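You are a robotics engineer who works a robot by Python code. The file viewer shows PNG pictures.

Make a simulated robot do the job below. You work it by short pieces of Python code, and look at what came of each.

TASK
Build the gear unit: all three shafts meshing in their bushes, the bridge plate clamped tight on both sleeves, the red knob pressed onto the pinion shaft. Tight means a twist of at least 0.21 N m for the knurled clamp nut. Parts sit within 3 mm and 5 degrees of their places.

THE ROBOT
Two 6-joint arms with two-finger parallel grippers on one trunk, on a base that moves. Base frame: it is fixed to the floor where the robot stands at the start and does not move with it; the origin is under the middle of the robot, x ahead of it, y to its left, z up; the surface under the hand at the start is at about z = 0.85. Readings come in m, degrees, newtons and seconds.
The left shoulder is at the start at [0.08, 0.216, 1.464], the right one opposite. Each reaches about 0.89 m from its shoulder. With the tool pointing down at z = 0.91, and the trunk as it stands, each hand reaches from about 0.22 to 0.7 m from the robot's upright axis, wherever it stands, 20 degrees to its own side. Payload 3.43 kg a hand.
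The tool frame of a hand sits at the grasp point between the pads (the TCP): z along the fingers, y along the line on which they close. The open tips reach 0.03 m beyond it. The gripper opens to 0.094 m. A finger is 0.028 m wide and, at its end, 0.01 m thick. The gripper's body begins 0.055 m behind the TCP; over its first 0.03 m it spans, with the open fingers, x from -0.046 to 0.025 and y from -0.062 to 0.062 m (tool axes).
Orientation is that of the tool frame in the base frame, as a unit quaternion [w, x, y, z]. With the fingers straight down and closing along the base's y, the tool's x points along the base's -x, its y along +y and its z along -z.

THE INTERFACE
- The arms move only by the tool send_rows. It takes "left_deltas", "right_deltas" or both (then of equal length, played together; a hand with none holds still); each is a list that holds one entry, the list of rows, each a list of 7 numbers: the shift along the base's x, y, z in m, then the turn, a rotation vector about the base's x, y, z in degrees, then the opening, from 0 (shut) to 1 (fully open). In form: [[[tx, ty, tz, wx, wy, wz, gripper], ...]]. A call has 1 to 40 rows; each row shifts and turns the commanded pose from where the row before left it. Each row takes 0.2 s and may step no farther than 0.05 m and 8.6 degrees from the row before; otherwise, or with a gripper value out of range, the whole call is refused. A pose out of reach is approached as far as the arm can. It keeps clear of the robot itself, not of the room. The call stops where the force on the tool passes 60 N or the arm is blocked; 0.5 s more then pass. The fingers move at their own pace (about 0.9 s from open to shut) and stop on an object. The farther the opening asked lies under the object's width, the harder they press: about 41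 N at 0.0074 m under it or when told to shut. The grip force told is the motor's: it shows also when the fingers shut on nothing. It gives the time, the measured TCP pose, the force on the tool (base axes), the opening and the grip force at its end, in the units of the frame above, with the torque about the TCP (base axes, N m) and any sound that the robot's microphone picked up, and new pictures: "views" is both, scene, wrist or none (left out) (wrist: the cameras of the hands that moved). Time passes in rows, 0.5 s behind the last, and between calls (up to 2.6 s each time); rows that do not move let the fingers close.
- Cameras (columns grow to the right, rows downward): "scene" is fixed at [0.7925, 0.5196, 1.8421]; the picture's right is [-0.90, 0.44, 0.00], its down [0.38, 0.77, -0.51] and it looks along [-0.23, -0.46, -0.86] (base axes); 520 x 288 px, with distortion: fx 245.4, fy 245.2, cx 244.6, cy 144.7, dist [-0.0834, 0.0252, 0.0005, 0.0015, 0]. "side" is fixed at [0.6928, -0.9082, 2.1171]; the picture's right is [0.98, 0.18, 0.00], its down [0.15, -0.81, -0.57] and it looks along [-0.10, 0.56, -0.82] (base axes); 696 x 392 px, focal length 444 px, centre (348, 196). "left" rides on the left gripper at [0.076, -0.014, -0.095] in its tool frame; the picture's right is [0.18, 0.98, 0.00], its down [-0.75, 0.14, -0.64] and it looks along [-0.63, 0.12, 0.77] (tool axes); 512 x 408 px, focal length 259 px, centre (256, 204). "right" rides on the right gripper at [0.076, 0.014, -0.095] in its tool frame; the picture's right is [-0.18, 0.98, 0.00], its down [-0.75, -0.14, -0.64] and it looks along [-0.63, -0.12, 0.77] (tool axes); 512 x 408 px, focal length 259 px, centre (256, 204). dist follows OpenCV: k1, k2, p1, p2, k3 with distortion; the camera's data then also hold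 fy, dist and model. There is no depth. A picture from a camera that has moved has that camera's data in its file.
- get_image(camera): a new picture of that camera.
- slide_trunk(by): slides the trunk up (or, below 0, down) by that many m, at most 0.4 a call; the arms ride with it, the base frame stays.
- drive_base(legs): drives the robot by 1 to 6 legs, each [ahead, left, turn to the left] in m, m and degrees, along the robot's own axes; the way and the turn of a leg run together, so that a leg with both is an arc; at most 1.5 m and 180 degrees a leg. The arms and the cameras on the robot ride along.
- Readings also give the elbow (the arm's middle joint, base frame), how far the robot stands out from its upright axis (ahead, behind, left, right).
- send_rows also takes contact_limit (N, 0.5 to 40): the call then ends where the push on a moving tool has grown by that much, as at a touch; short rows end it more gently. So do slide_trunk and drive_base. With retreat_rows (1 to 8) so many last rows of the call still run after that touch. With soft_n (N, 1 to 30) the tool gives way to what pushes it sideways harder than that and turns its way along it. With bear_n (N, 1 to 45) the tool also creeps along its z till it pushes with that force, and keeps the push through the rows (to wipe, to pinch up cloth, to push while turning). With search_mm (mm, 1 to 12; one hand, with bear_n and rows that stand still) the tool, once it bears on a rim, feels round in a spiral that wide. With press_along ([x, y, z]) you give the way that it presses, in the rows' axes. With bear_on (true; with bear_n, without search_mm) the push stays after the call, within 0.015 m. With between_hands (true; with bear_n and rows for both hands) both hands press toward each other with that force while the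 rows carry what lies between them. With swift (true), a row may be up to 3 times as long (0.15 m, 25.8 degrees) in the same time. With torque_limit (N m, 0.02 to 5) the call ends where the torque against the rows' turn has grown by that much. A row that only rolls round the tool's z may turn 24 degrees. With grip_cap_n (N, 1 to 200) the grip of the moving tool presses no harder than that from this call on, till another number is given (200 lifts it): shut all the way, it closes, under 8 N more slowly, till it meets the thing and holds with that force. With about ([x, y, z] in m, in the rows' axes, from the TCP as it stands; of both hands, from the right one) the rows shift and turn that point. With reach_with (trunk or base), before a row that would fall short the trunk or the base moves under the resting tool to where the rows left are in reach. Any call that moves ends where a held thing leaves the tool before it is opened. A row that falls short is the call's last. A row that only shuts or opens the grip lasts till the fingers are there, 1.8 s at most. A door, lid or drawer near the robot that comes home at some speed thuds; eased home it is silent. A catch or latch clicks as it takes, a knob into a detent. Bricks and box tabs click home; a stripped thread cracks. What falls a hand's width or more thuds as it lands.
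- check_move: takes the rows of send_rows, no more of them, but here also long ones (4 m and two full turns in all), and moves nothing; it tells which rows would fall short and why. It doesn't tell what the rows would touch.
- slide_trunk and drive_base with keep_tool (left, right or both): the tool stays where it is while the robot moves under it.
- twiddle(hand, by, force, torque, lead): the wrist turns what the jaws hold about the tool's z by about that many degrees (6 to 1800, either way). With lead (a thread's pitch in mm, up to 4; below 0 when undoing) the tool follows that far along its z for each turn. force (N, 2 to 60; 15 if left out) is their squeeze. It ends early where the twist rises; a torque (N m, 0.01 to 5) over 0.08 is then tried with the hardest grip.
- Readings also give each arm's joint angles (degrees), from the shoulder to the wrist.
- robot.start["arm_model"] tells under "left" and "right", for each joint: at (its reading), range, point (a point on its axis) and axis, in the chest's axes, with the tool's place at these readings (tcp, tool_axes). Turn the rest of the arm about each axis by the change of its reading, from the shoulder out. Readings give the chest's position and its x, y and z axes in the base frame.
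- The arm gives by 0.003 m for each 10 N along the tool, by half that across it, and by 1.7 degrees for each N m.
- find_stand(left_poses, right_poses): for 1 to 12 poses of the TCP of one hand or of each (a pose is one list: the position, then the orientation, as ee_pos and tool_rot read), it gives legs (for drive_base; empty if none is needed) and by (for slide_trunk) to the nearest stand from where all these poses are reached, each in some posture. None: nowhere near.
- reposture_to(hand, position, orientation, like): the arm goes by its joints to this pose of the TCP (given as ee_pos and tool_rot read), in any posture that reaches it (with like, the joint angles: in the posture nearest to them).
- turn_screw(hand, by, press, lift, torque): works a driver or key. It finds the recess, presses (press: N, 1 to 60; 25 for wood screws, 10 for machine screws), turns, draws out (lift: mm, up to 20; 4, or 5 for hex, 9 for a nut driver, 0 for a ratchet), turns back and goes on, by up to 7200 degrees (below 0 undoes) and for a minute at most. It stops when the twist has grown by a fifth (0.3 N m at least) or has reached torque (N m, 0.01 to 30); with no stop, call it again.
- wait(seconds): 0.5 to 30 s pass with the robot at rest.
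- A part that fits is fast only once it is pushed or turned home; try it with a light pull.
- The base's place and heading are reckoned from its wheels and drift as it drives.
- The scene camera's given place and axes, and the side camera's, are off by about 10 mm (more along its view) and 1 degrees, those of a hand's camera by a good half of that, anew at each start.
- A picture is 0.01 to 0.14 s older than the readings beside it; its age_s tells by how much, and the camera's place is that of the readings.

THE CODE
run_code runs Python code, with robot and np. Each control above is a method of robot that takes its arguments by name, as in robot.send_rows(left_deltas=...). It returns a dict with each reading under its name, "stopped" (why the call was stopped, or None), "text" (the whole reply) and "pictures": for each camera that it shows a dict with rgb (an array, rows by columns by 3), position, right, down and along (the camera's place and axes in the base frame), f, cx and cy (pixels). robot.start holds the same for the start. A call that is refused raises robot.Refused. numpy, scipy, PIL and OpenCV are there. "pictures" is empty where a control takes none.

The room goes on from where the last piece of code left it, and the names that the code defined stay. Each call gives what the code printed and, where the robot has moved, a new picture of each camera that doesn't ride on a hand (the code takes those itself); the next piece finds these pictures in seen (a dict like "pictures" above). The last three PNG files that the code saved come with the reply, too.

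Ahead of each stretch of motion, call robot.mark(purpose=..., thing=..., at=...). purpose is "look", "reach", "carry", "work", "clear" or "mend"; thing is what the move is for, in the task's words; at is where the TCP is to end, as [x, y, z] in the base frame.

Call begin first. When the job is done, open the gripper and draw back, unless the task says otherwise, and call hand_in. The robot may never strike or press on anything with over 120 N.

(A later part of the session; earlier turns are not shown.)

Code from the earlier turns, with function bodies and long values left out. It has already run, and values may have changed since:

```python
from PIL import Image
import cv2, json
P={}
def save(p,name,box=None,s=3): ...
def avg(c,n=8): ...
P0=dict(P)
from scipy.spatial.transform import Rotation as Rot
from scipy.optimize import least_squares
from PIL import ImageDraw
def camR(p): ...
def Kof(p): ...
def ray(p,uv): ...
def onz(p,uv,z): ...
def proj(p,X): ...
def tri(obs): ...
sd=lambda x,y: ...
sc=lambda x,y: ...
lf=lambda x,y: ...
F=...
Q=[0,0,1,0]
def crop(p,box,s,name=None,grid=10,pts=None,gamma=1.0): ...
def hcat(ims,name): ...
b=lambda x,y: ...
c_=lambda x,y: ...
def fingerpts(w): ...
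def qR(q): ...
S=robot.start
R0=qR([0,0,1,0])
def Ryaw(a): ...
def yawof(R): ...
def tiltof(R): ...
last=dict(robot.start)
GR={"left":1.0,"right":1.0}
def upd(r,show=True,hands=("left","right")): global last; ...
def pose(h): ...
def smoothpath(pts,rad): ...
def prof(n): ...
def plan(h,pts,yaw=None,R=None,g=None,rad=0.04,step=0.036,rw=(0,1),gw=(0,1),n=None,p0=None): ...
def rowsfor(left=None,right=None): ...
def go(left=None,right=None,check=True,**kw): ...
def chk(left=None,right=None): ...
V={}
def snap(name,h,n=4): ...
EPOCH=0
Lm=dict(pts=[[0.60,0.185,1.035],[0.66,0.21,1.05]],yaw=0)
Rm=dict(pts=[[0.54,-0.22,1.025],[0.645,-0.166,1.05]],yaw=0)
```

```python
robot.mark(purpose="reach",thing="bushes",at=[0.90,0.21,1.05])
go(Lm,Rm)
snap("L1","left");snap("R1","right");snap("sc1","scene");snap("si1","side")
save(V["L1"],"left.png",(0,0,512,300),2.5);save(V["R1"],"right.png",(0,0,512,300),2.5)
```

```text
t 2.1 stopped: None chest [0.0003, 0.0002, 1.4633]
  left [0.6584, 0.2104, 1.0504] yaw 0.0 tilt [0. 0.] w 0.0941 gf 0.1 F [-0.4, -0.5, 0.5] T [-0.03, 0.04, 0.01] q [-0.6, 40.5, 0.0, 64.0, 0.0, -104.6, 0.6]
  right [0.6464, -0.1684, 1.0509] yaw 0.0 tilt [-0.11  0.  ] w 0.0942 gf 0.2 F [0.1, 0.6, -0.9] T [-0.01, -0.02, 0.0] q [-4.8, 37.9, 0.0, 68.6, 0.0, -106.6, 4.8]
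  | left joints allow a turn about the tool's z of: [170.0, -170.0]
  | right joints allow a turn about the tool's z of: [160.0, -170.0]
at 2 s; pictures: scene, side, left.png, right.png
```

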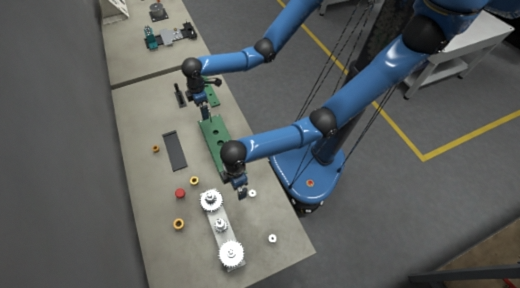

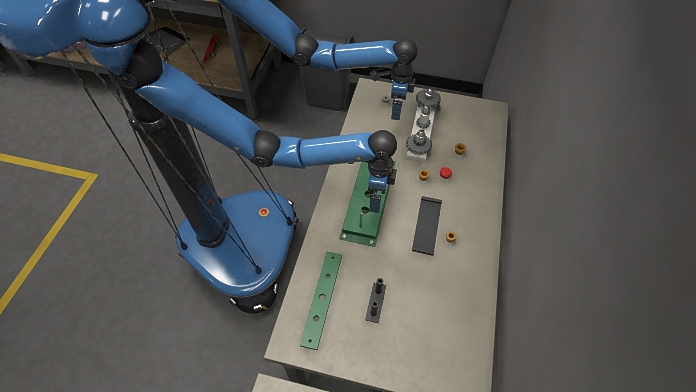

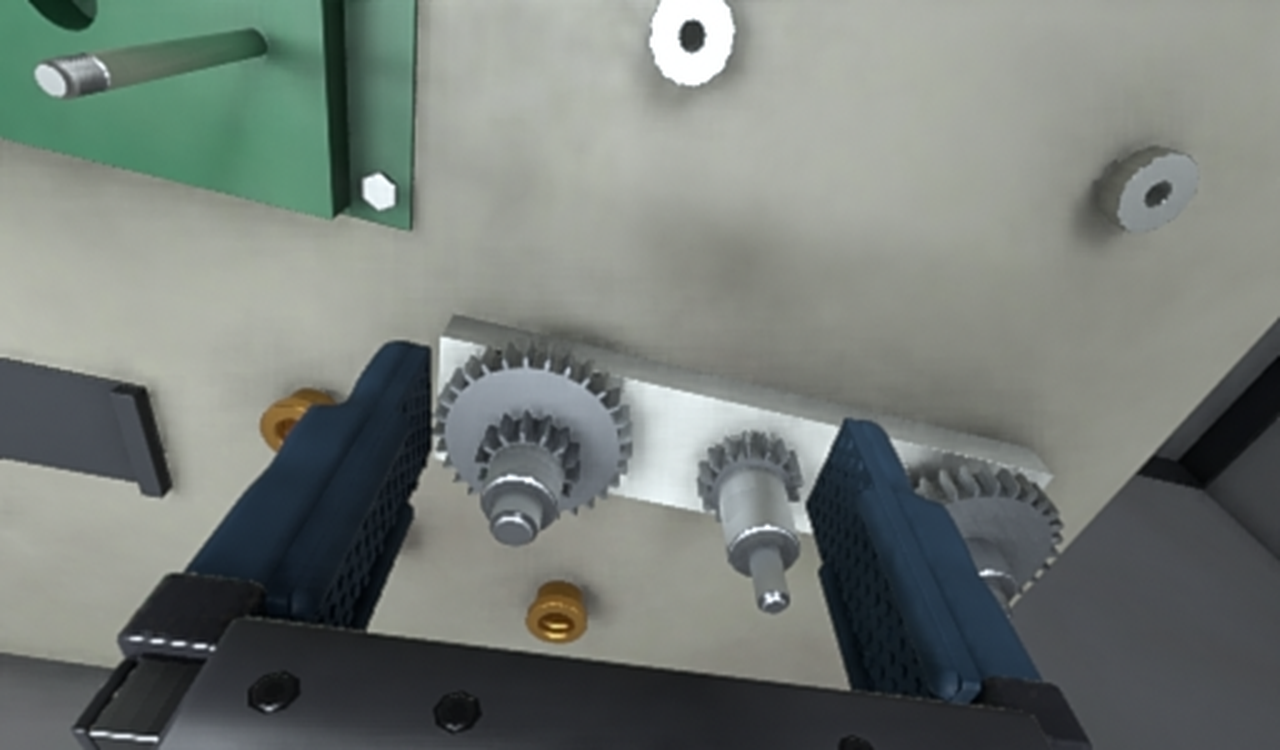

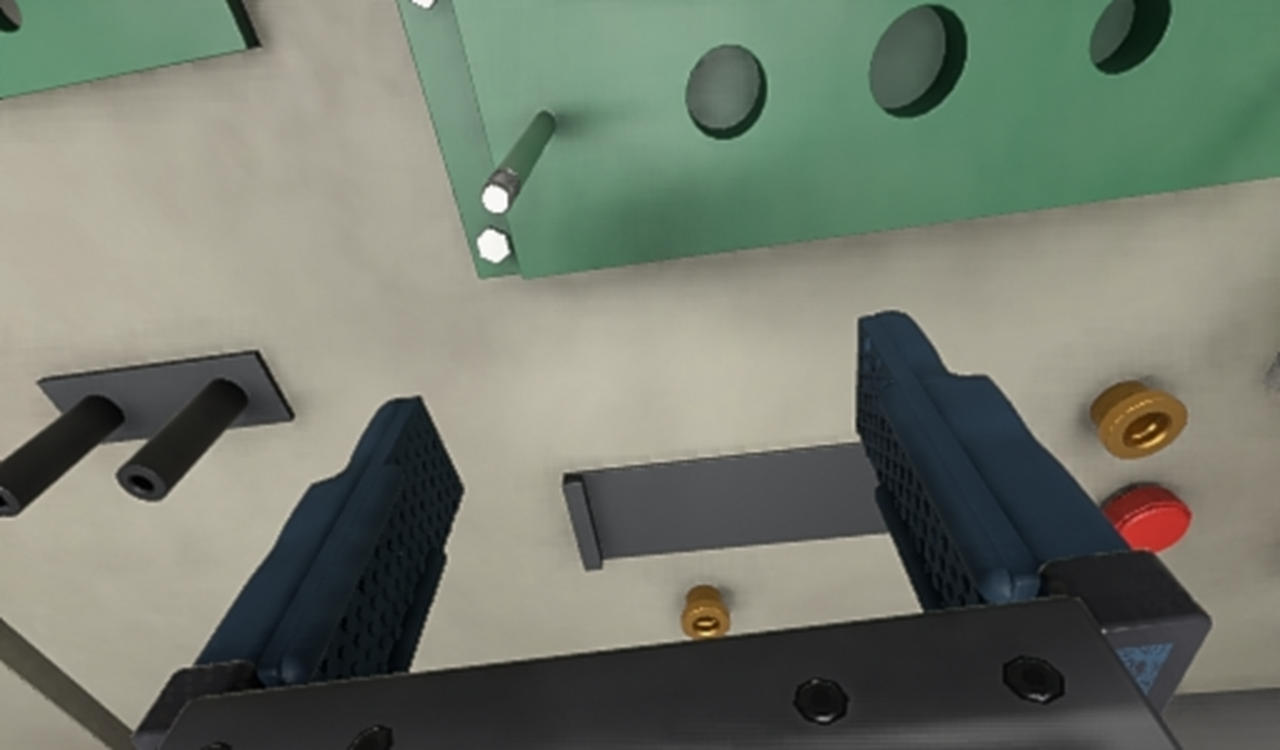

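```python
AM=robot.start["arm_model"]
def fk(h,q,chest=None):
    m=AM[h]; p=np.array(m["tcp"],float); R=np.array(m["tool_axes"],float).T
    for i in range(6,-1,-1):
        ax=np.array(m["axis"][i],float)
        if np.linalg.norm(ax)<0.5: continue
        Q=Rot.from_rotvec(ax/np.linalg.norm(ax)*np.radians(q[i]-m["at"][i])).as_matrix(); c=np.array(m["point"][i])
        p=c+Q@(p-c); R=Q@R
    return p+(np.array(last["chest position"]) if chest is None else chest),R
for h in("left","right"):
    print(h,fk(h,robot.start[h+"_joint angles"],np.array(robot.start["chest position"]))[0],robot.start[h+"_ee_pos"],fk(h,last[h+"_joint angles"])[0],last[h+"_ee_pos"])
print(last["text"])
print(V["L1"]["position"],V["L1"]["Rt"].T@(V["L1"]["position"]-V["L1"]["tcp"]),V["L0"]["Rt"].T@(V["L0"]["position"]-V["L0"]["tcp"]))
print(V["R1"]["Rt"].T@(V["R1"]["position"]-V["R1"]["tcp"]),V["R0"]["Rt"].T@(V["R0"]["position"]-V["R0"]["tcp"]))
crop(V["L1"],(165,115,345,265),7,"a.png")
crop(V["R1"],(180,0,480,120),4.2,"b.png")
```

```text
left [0.5401 0.1611 1.0002] [0.5399, 0.1607, 1.0001] [0.6599 0.2097 1.0508] [0.6584, 0.2104, 1.0504]
right [ 0.4569 -0.2555  0.9995] [0.458, -0.2548, 1.0004] [ 0.6446 -0.1679  1.0501] [0.6464, -0.1684, 1.0509]
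time_s: 2.1
left_ee_pos: [0.6584, 0.2104, 1.0504]
left_tool_rot: [0.0, 0.0, 1.0, 0.0]
left_wrist_force: [-0.4, -0.5, 0.5]
left_wrist_torque: [-0.03, 0.04, 0.01]
left_width: 0.0941
left_finger_force: 0.1
left_joint angles: [-0.6, 40.5, 0.0, 64.0, 0.0, -104.6, 0.6]
left_elbow: [0.3425, 0.2116, 1.2124]
right_ee_pos: [0.6464, -0.1684, 1.0509]
right_tool_rot: [-0.001, 0.0, 1.0, 0.0]
right_wrist_force: [0.1, 0.6, -0.9]
right_wrist_torque: [-0.01, -0.02, 0.0]
right_width: 0.0942
right_finger_force: 0.2
right_joint angles: [-4.8, 37.9, 0.0, 68.6, 0.0, -106.6, 4.8]
right_elbow: [0.3319, -0.1951, 1.2028]
left joints allow a turn about the tool's z of: [170.0, -170.0]
right joints allow a turn about the tool's z of: [160.0, -170.0]
trunk travel left (down, up): [-0.795, 0.045]
robot x, y, heading: [-0.0015, 0.0001, 0.1]
stands out: [0.706, 0.332, 0.305, 0.304]
chest position: [0.0003, 0.0002, 1.4633]
chest axes: [[1.0, 0.0, -0.0002], [0.0, 1.0, 0.0001], [0.0002, -0.0001, 1.0]]
[0.5837 0.1961 1.1445] [ 0.0747 -0.0143 -0.0941] [ 0.077  -0.0128 -0.0944]
[ 0.0778  0.0146 -0.0952] [ 0.0772  0.0131 -0.095 ]
at 2 s; pictures: a.png, b.png
```

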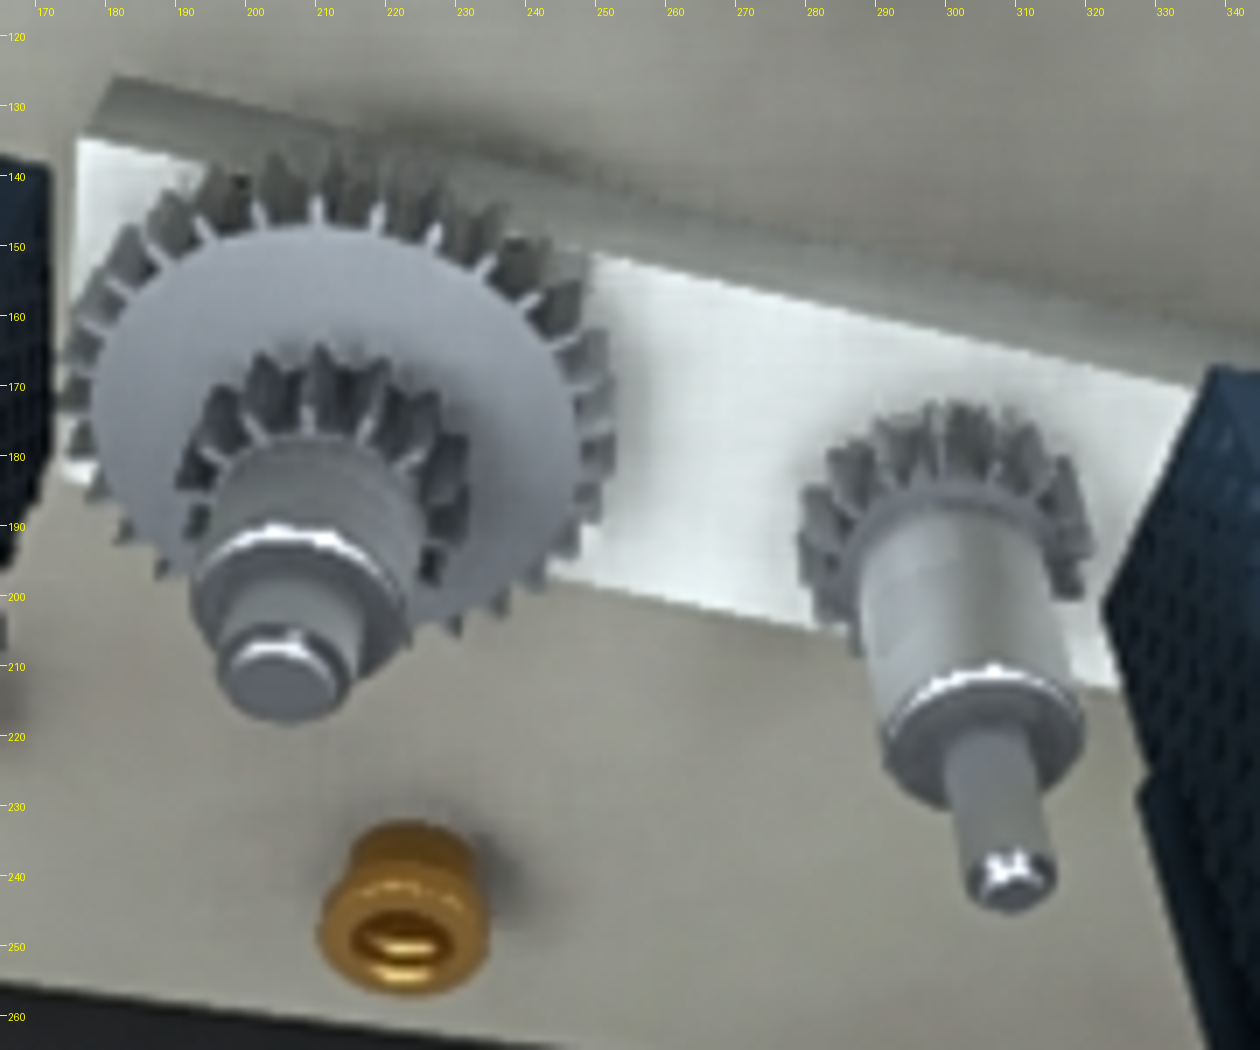

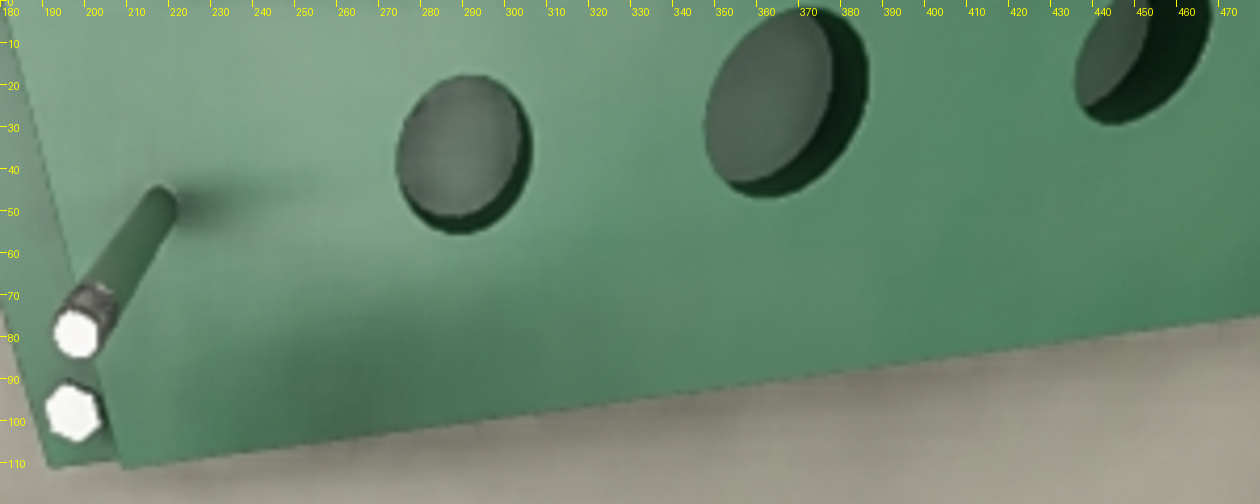

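```python
for k in["L0","L1","R0","R1"]: print(k,V[k]["position"],V[k]["right"],V[k]["down"],V[k]["along"])
for k,h,q,ch in[("L0","left",AM["left"]["at"],robot.start["chest position"]),("R0","right",AM["right"]["at"],robot.start["chest position"]),("L1","left",last["left_joint angles"],last["chest position"]),("R1","right",last["right_joint angles"],last["chest position"])]:
    V[k]["fk"]=fk(h,q,np.array(ch)); p,R=V[k]["fk"]
    print(k,R.T@(V[k]["position"]-p),(R.T@camR(V[k])).T.ravel())
hcat([crop(V["L0"],bx,10,gamma=0.5) for bx in[(92,262,128,292),(165,270,201,300),(326,288,362,318),(386,294,422,324)]],"a.png")
hcat([crop(V["R0"],bx,10,gamma=0.5) for bx in[(65,290,101,320),(130,284,166,314),(310,265,346,295),(396,257,432,287)]],"b.png")
hcat([crop(V["L0"],(0,110,215,220),4),crop(V["R0"],(200,150,345,255),4)],"c.png")
```

```text
L0 [0.4627 0.1479 1.0943] [-0.1829  0.9831  0.0003] [0.755  0.1402 0.6405] [ 0.6297  0.1173 -0.7679]
L1 [0.5837 0.1961 1.1445] [-0.1848  0.9828 -0.0012] [0.7537 0.1425 0.6416] [ 0.6307  0.1177 -0.767 ]
R0 [ 0.381  -0.2417  1.0956] [ 0.183   0.9831 -0.0007] [ 0.7544 -0.14    0.6413] [ 0.6303 -0.1178 -0.7673]
R1 [ 0.5688 -0.1538  1.1463] [ 0.1841  0.9829 -0.0006] [ 0.7545 -0.1409  0.6411] [ 0.6299 -0.1185 -0.7676]
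L0 [ 0.0772 -0.0135 -0.0943] [ 0.1829  0.9831 -0.0003 -0.7551  0.1402 -0.6404 -0.6295  0.1173  0.7681]
R0 [ 0.0763  0.0136 -0.0956] [-0.1831  0.9831  0.0006 -0.7546 -0.1401 -0.641  -0.6301 -0.1178  0.7675]
L1 [ 0.0763 -0.0136 -0.0936] [ 0.1848  0.9828  0.0015 -0.7527  0.1425 -0.6428 -0.6319  0.1177  0.7661]
R1 [ 0.0759  0.0141 -0.0961] [-0.1842  0.9829  0.0001 -0.7536 -0.1411 -0.642  -0.631  -0.1184  0.7667]
at 2 s; pictures: a.png, b.png, c.png
```

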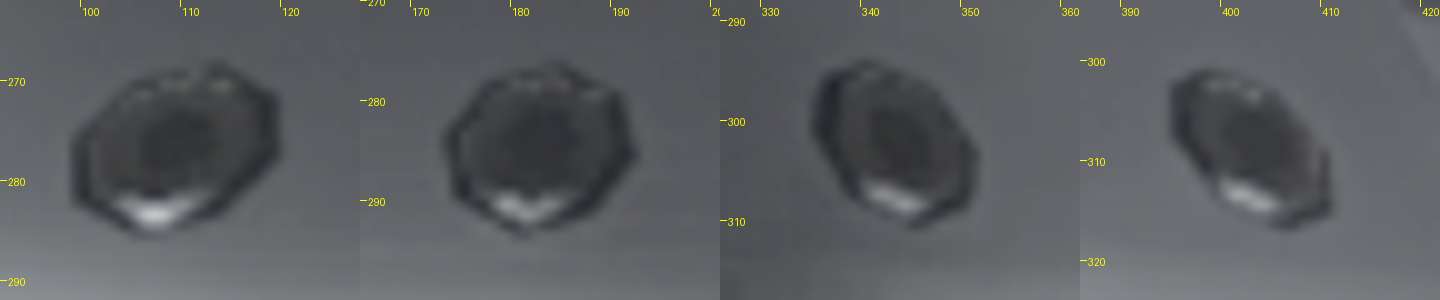

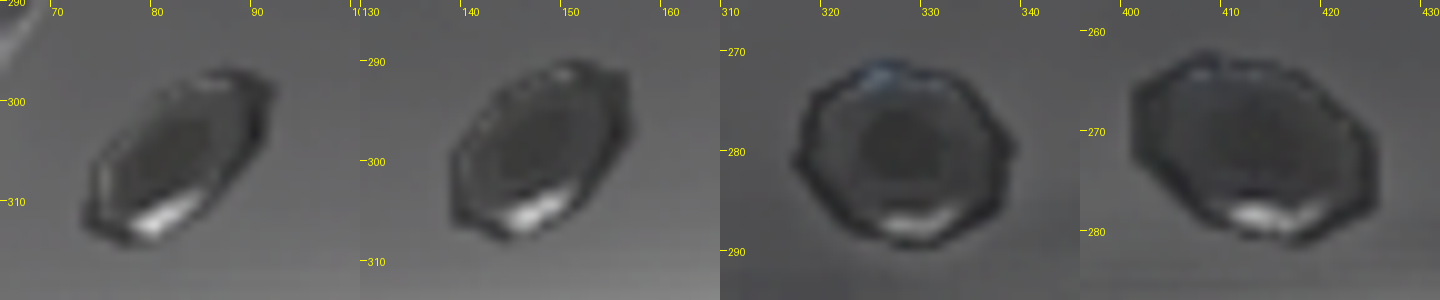

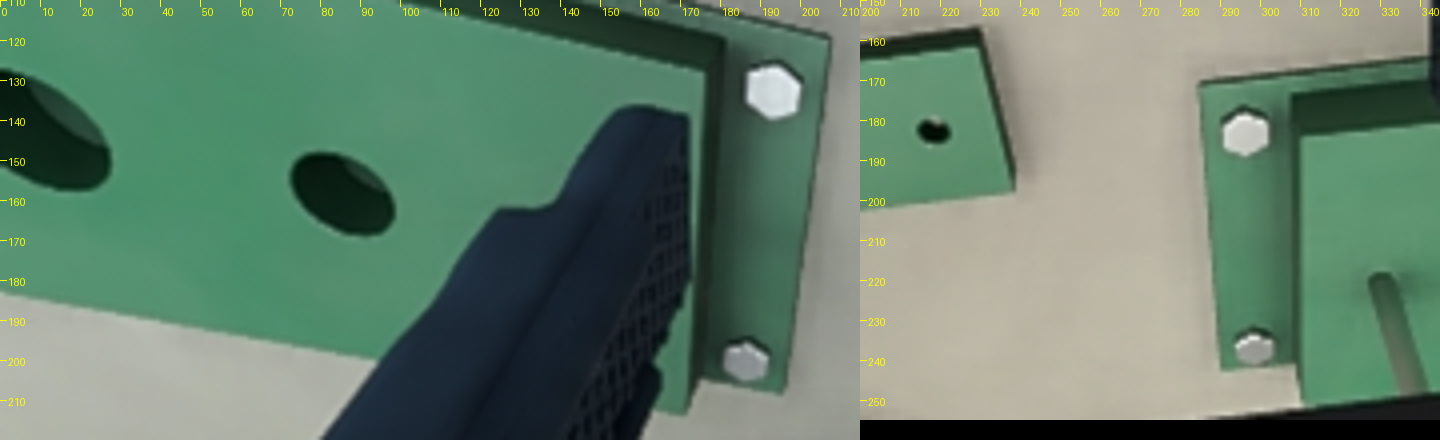

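```python
from scipy.ndimage import map_coordinates, gaussian_filter
NOM={}
for h,ks in(("left",["L0","L1"]),("right",["R0","R1"])):
    Rm=Rot.from_matrix([V[k]["fk"][1].T@camR(V[k]) for k in ks]).mean().as_matrix()
    NOM[h]=(np.array([0.076,-0.014 if h=="left" else 0.014,-0.095]),Rm)
OBS=[]   # (view,name,uv,sigma)
CIR=[]   # (view,name,edgepts,sigma)
def ob(view,s=0.5,**k):
    global OBS
    for n,uv in k.items():
        OBS=[o for o in OBS if not(o[0]==view and o[1]==n)]; OBS.append((view,n,np.array(uv,float),s))
for n,v in F.items():
    for c,uv in v.items():
        if n in("sl1","sl2","shO") and c=="scene": continue
        ob({"side":"si0","scene":"sc0","left":"L0","right":"R0"}[c],0.5 if c!="scene" else 0.45,**{n:uv})
q=lambda x,y:(x/2.5,y/2.5)
ob("L1",0.5,studLtop=q(51,80),boltLf=q(379,191.5),nut1=q(692,36),nut2=q(1158,193),shC=(205.6,212.9),shP=(309.4,241.6),bushB=(222.4,249.3),topLf=q(333,218),flLf=q(411,230),rackRnT=(176,134.7),rackRnB=(181.4,126))
ob("L1",1.0,studLbot=q(254,42))
ob("L0",0.5,boltLn=(193.2,133),boltLf=(186.4,200.4),boreS=(85.6,158.3),topLf=(171.3,213.5),flLf=(195.7,208.2),flLn=(207.7,119.2),topLn=(176.2,127.7),rackRnB=lf(417,459),rackRnT=lf(411,485))
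ob("R0",0.5,boltRn=(296.3,183.5),boltRf=(298.5,237),ph1=(218.4,182.5),plLf=(238.6,197.4),plLn=(229.5,161.4),flRn=(285,171),flRf=(290.3,242.3),topRn=(310,183.7),studRbot=(330.2,220.3))
ob("R1",0.5,boreM=(290.5,36.7),boreL=(367.4,24.3),studRtop=(198.3,79.5),boltRf=(197.4,98.1),sl1=q(141,482),bushC=q(706,622),bushA=q(1146,427),flRf=(191.4,111.2),topRf=(209.3,111.4),plLf=q(247,50))
ob("R1",0.8,studRbot=(217.6,48.5),knob=q(1147,524))
TOOL={"L0":dict(n0=(171.7,138.6),f0=(172.3,180.5),n1=(338,167.4),f1=(322.4,201.5),a0=(109.5,277),b0=(183,284.7),b1=(343.5,302.3),a1=(403.2,308.8)),
      "R0":dict(n0=(167.8,158.3),f0=(185.5,195.5),n1=(343.5,127.2),f1=(342.3,172.5),a0=(82.8,305.6),b0=(148,298.9),b1=(328.2,280.3),a1=(413.4,271.8))}
EST={"cam_"+c:np.zeros(6) for c in("left","right","scene","side")}
EST["tool"]=np.array([0.013,0.03,0.025,0.036,-0.06,0.025,0.02,-0.06]); EST["ep"]=np.zeros(3)
PRI={}   # extra priors: name -> function(E)->residuals
def rv2m(v): return cv2.Rodrigues(np.array(v,float))[0]
def cam(vn,E=None):
    E=E or EST; v=V[vn]; c=v["cam"]; d=E["cam_"+c]
    if c in NOM:
        p,R=v["fk"]; e=E.get("v_"+vn,np.zeros(6)); p=p+e[:3]; R=rv2m(e[3:])@R
        pos=p+R@(NOM[c][0]+d[:3]); Rc=R@NOM[c][1]@rv2m(d[3:])
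    else:
        v0=V["sc0" if c=="scene" else "si0"]; pos=v0["position"]+d[:3]; Rc=camR(v0)@rv2m(d[3:])
    if (v["epoch"]==0 or c not in NOM) and EPOCH>0:
        Q=rv2m([0,0,E["ep"][2]]); o=np.array([0.24,0,0]); pos=o+Q@(pos-o)+np.r_[E["ep"][:2],0]; Rc=Q@Rc
    o={k:v[k] for k in("f","fy","cx","cy","dist","rgb") if k in v}
    o.update(position=pos,right=Rc[:,0],down=Rc[:,1],along=Rc[:,2],R=Rc); return o
def camR(p):
    if "R" in p: return p["R"]
    R=np.array([p["right"],p["down"],p["along"]],float).T
    u,s,vt=np.linalg.svd(R); return u@vt
def toolpt(n,w,t):
    s=-1 if n[1]=="0" else 1
    return {"n":[t[0],s*w/2,t[1]],"f":[-t[0],s*w/2,t[1]],"a":[t[2],s*t[3],t[4]],"b":[t[5],s*t[6],t[7]]}[n[0]]
def toolcam(c,E=None):
    E=E or EST; d=E["cam_"+c]; Rc=NOM[c][1]@rv2m(d[3:]); return dict(position=NOM[c][0]+d[:3],R=Rc,f=258.8,cx=256.,cy=204.)
def BA(show=True):
    cnt={}
    for v,n,uv,s in OBS: cnt.setdefault(n,[]).append((v,uv))
    for v,n,e,s in CIR: cnt.setdefault(n,[]).append((v,None))
    for n,l in cnt.items():
        l2=[(cam(v),uv) for v,uv in l if uv is not None]
        if "p_"+n not in EST and len(l2)>=2: EST["p_"+n]=tri(l2)[0]
    obs=[o for o in OBS if "p_"+o[1] in EST]
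    views=sorted({o[0] for o in obs}|{o[0] for o in CIR})
    for v in views:
        if V[v]["cam"] in NOM: EST.setdefault("v_"+v,np.zeros(6))
    keys=[k for k in EST if not(k.startswith("p_") and k[2:] not in cnt) and not(k.startswith("r_") and k[2:] not in{c[1] for c in CIR})]
    sz=[len(EST[k]) for k in keys]; off=np.r_[0,np.cumsum(sz)]; x0=np.concatenate([EST[k] for k in keys])
    byv={v:[o for o in obs if o[0]==v] for v in views}; cbv={v:[o for o in CIR if o[0]==v] for v in views}
    def unp(x): 
        E=dict(EST); E.update({k:x[off[i]:off[i+1]] for i,k in enumerate(keys)}); return E
    def res(x,det=False):
        E=unp(x); r=[]; D=[]
        for v in views:
            c=cam(v,E); l=byv[v]
            if l:
                e=proj(c,np.array([E["p_"+o[1]] for o in l]))-np.array([o[2] for o in l]); r.append((e/np.array([o[3] for o in l])[:,None]).ravel())
                if det: D+=[(v,o[1],np.round(ee,1)) for o,ee in zip(l,e) if np.abs(ee).max()>2*o[3]]
            for _,n,pts,s in cbv[v]:
                C=E["p_"+n]; X=onz(c,pts,C[2]); d=X[:,:2]-C[:2]; L=np.linalg.norm(d,axis=1)
                k=c["f"]/np.linalg.norm(C-c["position"]); e=(L-E["r_"+n][0])*k; r.append(e/s*np.sqrt(min(1,8/len(e))))
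                if det and np.sqrt((e**2).mean())>2*s: D.append((v,"circ "+n,np.round([e.mean(),e.std()],2)))
            if "v_"+v in E: r.append(E["v_"+v]/np.array([5e-4]*3+[0.001]*3))
        for v,l in TOOL.items():
            c=toolcam(V[v]["cam"],E)
            for n,uv in l.items():
                e=proj(c,toolpt(n,V[v]["w"],E["tool"]))-uv; r.append(e/0.5)
                if det and np.abs(e).max()>1: D.append((v,n,np.round(e,1)))
        for c in NOM: r.append(E["cam_"+c]/np.array([0.004]*3+[0.009]*3))
        for c in("scene","side"): r.append(E["cam_"+c]/np.array([0.012]*3+[0.017]*3))
        r.append([(E["tool"][1]-0.03)/0.0007]); r.append(E["ep"]/np.array([0.01,0.01,0.02]))
        for f in PRI.values(): r.append(np.atleast_1d(f(E)))
        r.append((x-x0)/0.2)
        return D if det else np.concatenate(r)
    s=least_squares(res,x0,loss="soft_l1",f_scale=1.5,x_scale=0.001,max_nfev=40)
    EST.update({k:v.copy() for k,v in unp(s.x).items()})
    sd_=np.sqrt(np.diag(np.linalg.pinv(s.jac.T@s.jac))); SD={k:sd_[off[i]:off[i+1]] for i,k in enumerate(keys)}
    print("cost",round(s.cost,1),"n",len(s.fun)-2*len(x0),"outliers",res(s.x,True))
    for k in keys:
        if show is True or (show and any(t in k for t in show)): print(k,EST[k],"sd mm",np.round(SD[k]*1000,1))
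def same(names,ax=2,s=0.0002): return lambda E:(lambda z:(z-z.mean())/s)(np.array([E["p_"+n][ax] for n in names]))
def vert(a,b,s=0.0002): return lambda E:(E["p_"+a][:2]-E["p_"+b][:2])/s
BA(False)
PRI["top"]=same(["boreS","boreM","boreL","studLbot","studRbot","topLf"]);PRI["bolt"]=same(["boltLn","boltLf","boltRn","boltRf"])
PRI["vL"]=vert("studLtop","studLbot");PRI["vR"]=vert("studRtop","studRbot");PRI["st"]=same(["studLtop","studRtop"]);PRI["nuts"]=same(["nut1","nut2"])
PRI["pl"]=same(["ph1","ph2","ph3","ph4","ph5","plLf"]);PRI["fl"]=same(["flLf","flRf"]);PRI["rk"]=vert("rackRnT","rackRnB");PRI["bu"]=same(["bushA","bushB","bushC"],s=0.0005)
BA()
```

```text
cost 18.5 n 110 outliers [('si0', 'shP', array([0.1, 1.3]))]
cost 23.2 n 141 outliers [('si0', 'shP', array([0. , 1.4])), ('L0', 'f1', array([-0.4,  1. ]))]
cam_left [ 0.0073  0.0006 -0.0031 -0.0028 -0.0044 -0.0047] sd mm [0.5 0.3 0.8 3.2 2.1 1.6]
cam_right [-0.0007  0.0012  0.0007 -0.0056 -0.0098  0.0029] sd mm [0.5 0.3 0.8 3.3 2.4 1.4]
cam_scene [-0.0059 -0.0046  0.0008  0.0037  0.0104  0.0005] sd mm [6.4 3.5 4.8 4.1 5.7 3.7]
cam_side [ 0.0047 -0.0064 -0.0015 -0.0047  0.001   0.0017] sd mm [7.  4.6 6.4 4.3 4.7 3.2]
tool [ 0.0135  0.0301  0.0245  0.0383 -0.0622  0.0247  0.0209 -0.0623] sd mm [0.2 0.7 0.8 0.5 0.9 0.9 0.3 0.9]
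ep [-0.  0. -0.] sd mm [10.  10.  19.9]
p_boreS [0.6169 0.0041 0.8733] sd mm [0.9 0.8 1.2]
p_boreL [ 0.6126 -0.0649  0.8733] sd mm [0.8 0.7 1.2]
p_boreM [ 0.6089 -0.1308  0.8733] sd mm [0.8 0.6 1.2]
p_studLtop [0.6212 0.066  0.9729] sd mm [0.6 0.8 1.3]
p_studLbot [0.6212 0.0661 0.8733] sd mm [0.7 0.8 1.2]
p_studRtop [ 0.6058 -0.1969  0.9729] sd mm [0.6 0.6 1.3]
p_studRbot [ 0.6058 -0.1969  0.8733] sd mm [0.6 0.6 1.2]
p_boltRn [ 0.5587 -0.23    0.8555] sd mm [1.  0.8 1.3]
p_boltRf [ 0.6485 -0.2351  0.8554] sd mm [0.9 0.8 1.3]
p_boltLn [0.5786 0.1054 0.8555] sd mm [0.9 0.7 1.3]
p_boltLf [0.6681 0.0999 0.8555] sd mm [0.9 0.7 1.3]
p_nut1 [0.5916 0.2158 0.8673] sd mm [0.7 0.6 1.5]
p_nut2 [0.6068 0.4112 0.8674] sd mm [0.9 1.4 1.5]
p_bushA [0.7886 0.0573 0.8722] sd mm [1.2 1.1 1.6]
p_bushB [0.9101 0.2012 0.8723] sd mm [1.7 1.1 1.7]
p_bushC [ 0.895  -0.1746  0.8721] sd mm [1.5 1.  1.6]
p_knob [0.8634 0.0817 0.867 ] sd mm [1.7 1.4 2.2]
p_sl1 [ 0.6939 -0.395   0.9273] sd mm [1.1 1.6 1.5]
p_ph1 [ 0.5387 -0.3152  0.8586] sd mm [1.  0.9 1.3]
p_ph2 [ 0.5361 -0.3776  0.8586] sd mm [1.6 1.8 1.3]
p_ph3 [ 0.5327 -0.4466  0.8586] sd mm [1.  1.3 1.3]
p_ph4 [ 0.5305 -0.5128  0.8586] sd mm [1.1 1.5 1.3]
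p_ph5 [ 0.5271 -0.578   0.8586] sd mm [1.1 1.8 1.3]
p_shC [0.7588 0.177  0.9539] sd mm [1.5 0.7 1.8]
p_shP [0.7641 0.2864 0.9695] sd mm [1.5 1.  1.7]
p_topLf [0.6762 0.0865 0.8733] sd mm [0.9 0.7 1.2]
p_flLf [0.6832 0.111  0.8507] sd mm [1.1 0.7 1.6]
p_rackRnT [0.7203 0.1291 0.8731] sd mm [1.3 0.7 1.8]
p_rackRnB [0.7203 0.1291 0.8491] sd mm [1.3 0.7 2. ]
p_plLf [ 0.5649 -0.2985  0.8586] sd mm [0.9 0.8 1.3]
p_flRf [ 0.6624 -0.2477  0.8507] sd mm [1.1 0.8 1.6]
v_L0 [ 0.      0.      0.0001 -0.0004 -0.0003  0.0002] sd mm [0.4 0.4 0.4 1.  1.  0.9]
v_L1 [-0.0001 -0.0001  0.     -0.0001  0.0002  0.    ] sd mm [0.4 0.4 0.4 1.  1.  0.9]
v_R0 [ 0.     -0.0002 -0.0001 -0.     -0.     -0.0002] sd mm [0.5 0.5 0.5 1.  1.  1. ]
v_R1 [ 0.      0.0003 -0.0001  0.0001 -0.     -0.0003] sd mm [0.4 0.4 0.5 1.  1.  1. ]
at 2 s; pictures: none, as the robot has not moved
```

```python
def circ(C,r,a0=0,a1=360,n=48):
    a=np.radians(np.linspace(a0,a1,n,endpoint=(a1-a0)<360)); return np.c_[C[0]+r*np.cos(a),C[1]+r*np.sin(a),np.full(n,C[2])]
def chan(rgb,mode):
    x=rgb.astype(float)
    return {"g":x.mean(2),"rb":x[...,0]-x[...,2],"gr":x[...,1]-x[...,0],"rg":x[...,0]-x[...,1],"G":x[...,1],"B":x[...,2]}[mode]
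def edges(c,C,r,a0=0,a1=360,n=40,w=2.5,mode="g",pol=0,thr=3):
    I=gaussian_filter(chan(c["rgb"],mode),0.5); u=proj(c,circ(C,r,a0,a1,n)); t=proj(c,circ(C,r,a0+0.5,a1+0.5,n))-u
    nr=np.c_[t[:,1],-t[:,0]]; nr/=np.linalg.norm(nr,axis=1,keepdims=True); nr*=np.sign(((u-proj(c,C))*nr).sum(1))[:,None]
    s=np.arange(-w-0.5,w+0.51,0.1); out=[]
    for a,b in zip(u,nr):
        Q=a+s[:,None]*b
        if Q.min()<1 or Q[:,0].max()>I.shape[1]-1 or Q[:,1].max()>I.shape[0]-1: continue
        v=map_coordinates(I,[Q[:,1]-0.5,Q[:,0]-0.5],order=3,mode="nearest",prefilter=False); g=np.gradient(v)*10; g=np.abs(g) if pol==0 else g*pol
        i=np.argmax(g)
        if 3<i<len(s)-4 and g[i]>thr: out.append(Q[i])
    return np.array(out).reshape(-1,2)
def fitc(c,C,r,arcs=((0,360),),fixr=False,it=3,**kw):
    C=np.array(C,float)
    for k in range(it):
        e=np.vstack([edges(c,C,r,a0,a1,n=max(6,int((a1-a0)/8)),**kw) for a0,a1 in arcs]); X=onz(c,e,C[2])[:,:2]
        f=lambda x:np.linalg.norm(X-x[:2],axis=1)-(r if fixr else x[2])
        s=least_squares(f,[C[0],C[1],r],loss="cauchy",f_scale=0.0002); C[:2]=s.x[:2]; r=r if fixr else s.x[2]
    ok=np.abs(s.fun)<max(0.0003,2.5*np.median(np.abs(s.fun))*1.48)
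    return C,r,e[ok],s.fun[ok].std()
pt=lambda n:EST["p_"+n].copy()
def addc(view,n,r,s=0.3,C=None,**kw):
    global CIR,OBS
    C,r,e,sd_=fitc(cam(view),pt(n) if C is None else C,r,**kw); print(view,n,C,"dia %.4f"%(2*r),len(e),"sd %.2f mm"%(sd_*1000))
    CIR=[o for o in CIR if not(o[0]==view and o[1]==n)]+[(view,n,e,s)]; EST.setdefault("r_"+n,np.array([r])); EST.setdefault("p_"+n,C)
    OBS=[o for o in OBS if not(o[0]==view and o[1]==n)]
    return e
eR=np.vstack([addc("R1","boreM",0.0135,mode="gr",pol=1,thr=1.5),addc("R1","boreL",0.015,mode="gr",pol=1,thr=1.5),addc("R1","boreS",0.0115,mode="gr",pol=1,thr=1.5)])
eL=np.vstack([addc("L0","boreS",0.0115,mode="G",pol=1),addc("L0","boreL",0.015,mode="G",pol=1)])
for v,n,r in[("R1","bushA",0.017),("L1","bushB",0.0195),("R1","bushC",0.016),("R1","knob",0.02),("L1","nut1",0.0145),("L0","nut1",0.0145)]:
    C,r,e,s=fitc(cam(v),pt(n),r,arcs=((-100,100),),mode="rb" if "nut" not in n else "g",pol=-1,w=3); print(v,n,C,2*r,len(e),s)
for n,r in[("ph1",0.005),("ph3",0.011),("ph4",0.009),("ph5",0.005)]:
    C,r,e,s=fitc(cam("R0"),pt(n),r,mode="gr",pol=1,thr=1.5); print(n,C,2*r,len(e),s)
crop(V["R1"],(260,0,480,70),5,"a.png",pts=eR)
def silh(vn,C,uv):
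    # height at which the axis through C (xy) is seen at pixel uv, and lateral offset
    c=cam(vn); d=ray(c,uv)[0]; o=c["position"]; t=((C[:2]-o[:2])@d[:2])/(d[:2]@d[:2]); X=o+t*d; return X[2],np.linalg.norm(X[:2]-C[:2])
def overlay(vn,box,s,circs,name=None,gamma=1,pts=None):
    c=cam(vn); p=[proj(c,circ(C,r,n=36)) for C,r in circs]+([proj(c,np.array(pts).reshape(-1,3))] if pts is not None else [])
    return crop(V[vn],box,s,name,pts=np.vstack(p),gamma=gamma)
at=lambda C,z:np.array([C[0],C[1],z])
Cc,Cp=pt("shC"),pt("shP")
overlay("L1",(165,115,345,265),7,[(at(Cc,0.9539),0.008),(at(Cc,0.939),0.016),(at(Cc,0.895),0.042),(at(Cc,0.895),0.048),(at(Cp,0.9695),0.005),(at(Cp,0.939),0.015),(at(Cp,0.895),0.024),(pt("bushB"),0.0195)],"b.png")
```

```text
R1 boreM [ 0.6097 -0.1308  0.8733] dia 0.0277 44 sd 0.19 mm
R1 boreL [ 0.6136 -0.0648  0.8733] dia 0.0322 40 sd 0.12 mm
R1 boreS [0.6175 0.0042 0.8733] dia 0.0245 30 sd 0.14 mm
L0 boreS [0.6175 0.0043 0.8733] dia 0.0239 45 sd 0.11 mm
L0 boreL [ 0.6134 -0.0645  0.8733] dia 0.0319 28 sd 0.09 mm
R1 bushA [0.79   0.0579 0.8722] 0.03552851544868788 21 0.00024079414295206112
L1 bushB [0.9114 0.2014 0.8723] 0.03851327681373758 21 0.00020265718168496535
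R1 bushC [ 0.8983 -0.175   0.8721] 0.030540123817514784 18 0.00018339995894178814
R1 knob [0.8706 0.0899 0.867 ] 0.03097731383316123 22 0.0009876625292963455
L1 nut1 [0.5918 0.2157 0.8673] 0.029168059599232545 22 0.0001552215075778416
L0 nut1 [0.5914 0.2157 0.8673] 0.02815597814964475 17 0.00012559485091219428
ph1 [ 0.5391 -0.3152  0.8586] 0.007653909533330415 41 0.0001686217567474748
ph3 [ 0.5336 -0.4471  0.8586] 0.020346943457473267 43 0.00027131632412968106
ph4 [ 0.5307 -0.5129  0.8586] 0.017024334911515893 37 9.282395504361074e-05
ph5 [ 0.528  -0.579   0.8586] 0.007688982529700555 45 0.00034350384214752565
at 2 s; pictures: a.png, b.png
```

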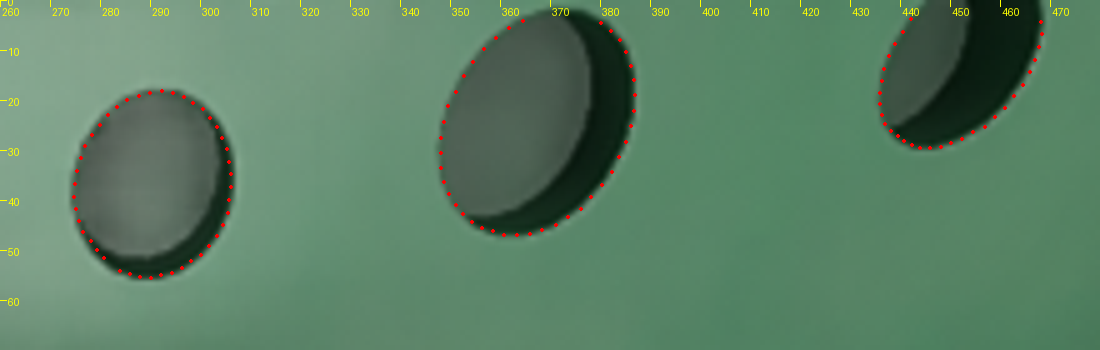

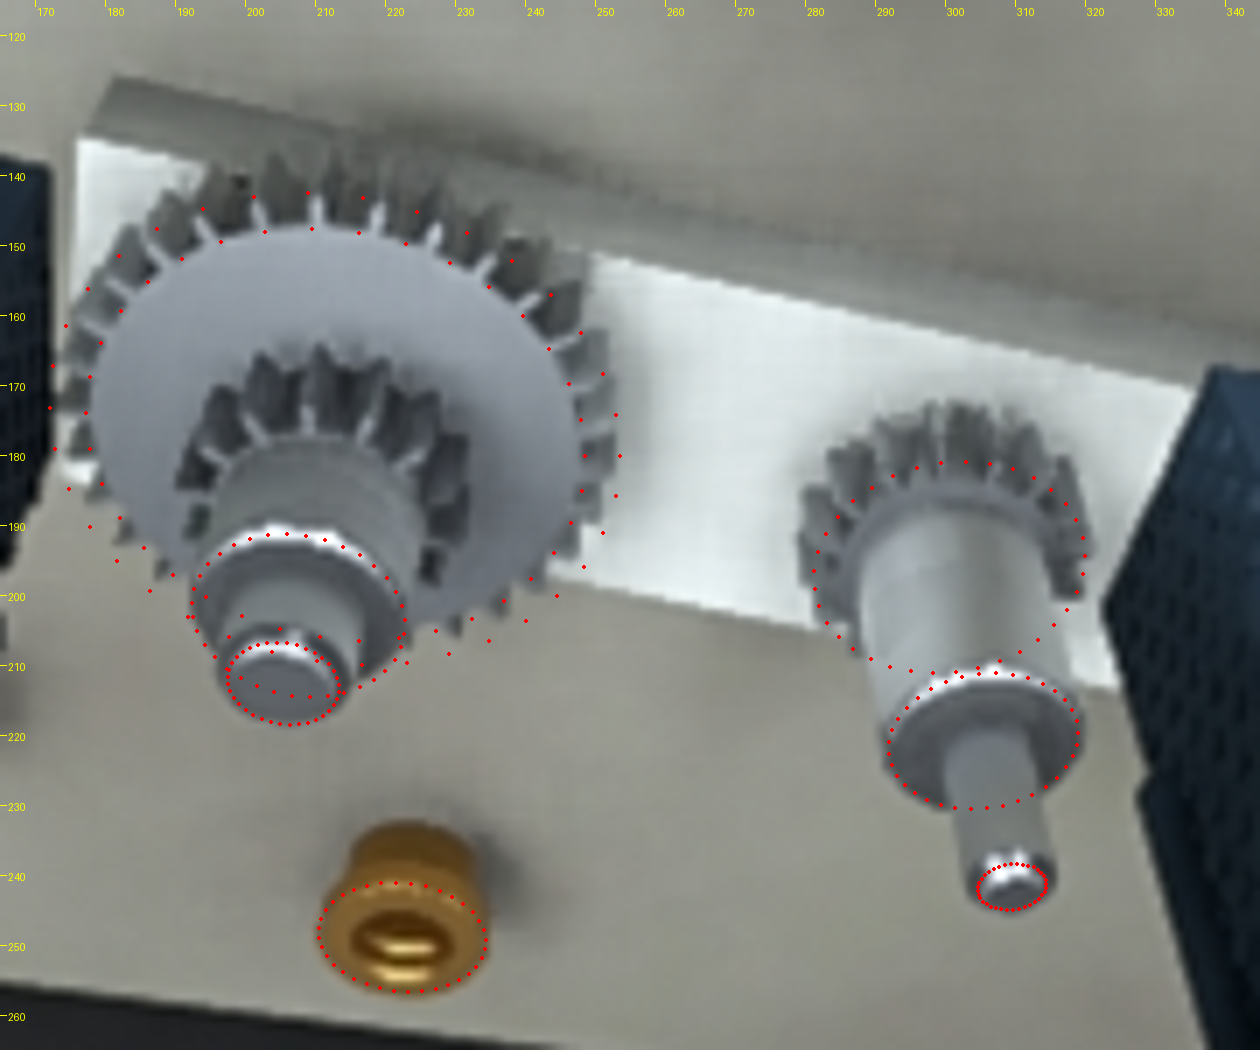

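```python
BA(False)
robot.mark(purpose="reach",thing="bushes",at=[0.90,0.21,1.05])
r=upd(robot.drive_base(legs=[[0.24,0,0]])); print(r["robot x, y, heading"],r["chest axes"])
EPOCH=1
def fkw(h):
    p,R=fk(h,last[h+"_joint angles"],np.zeros(3)); A=np.array(last["chest axes"],float).T; u,s,vt=np.linalg.svd(A); A=u@vt
    return np.array(last["chest position"])+A@p,A@R
def snap(name,h,n=4):
    p=avg(h,n)
    if h in("left","right"):
        p["tcp"],p["Rt"]=pose(h); p["w"]=last[h+"_width"]; p["fk"]=fkw(h)
    p["cam"]=h; p["epoch"]=EPOCH; V[name]=p; return p
print(fkw("left")[0],fkw("right")[0],yawof(fkw("left")[1]))
snap("L2","left");snap("R2","right")
save(V["L2"],"left.png",(0,0,512,300),2.5);save(V["R2"],"right.png",(0,0,512,300),2.5)
```

```text
cost 27.3 n 319 outliers [('si0', 'shP', array([0. , 1.4]))]
t 5.1 stopped: None chest [0.2444, -0.001, 1.4629]
  left [0.9037, 0.2077, 1.0501] yaw -0.1 tilt [0. 0.] w 0.0941 gf 0.1 F [0.5, -0.6, 0.0] T [-0.01, 0.01, 0.01] q [-0.6, 40.4, 0.0, 64.1, 0.0, -104.6, 0.6]
  right [0.8856, -0.1694, 1.0478] yaw 0.0 tilt [-0.11  0.  ] w 0.0942 gf 0.0 F [0.3, -0.6, -0.2] T [0.02, 0.03, 0.04] q [-4.8, 37.8, 0.0, 68.6, 0.0, -106.5, 4.8]
[0.2422, 0.004, -0.1] [[1.0, -0.0019, -0.0019], [0.0019, 1.0, 0.0], [0.0019, 0.0, 1.0]]
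[0.9032 0.2073 1.0487] [ 0.8872 -0.1704  1.0475] -0.10886344396607253
at 5 s; pictures: scene, side, left.png, right.png
```

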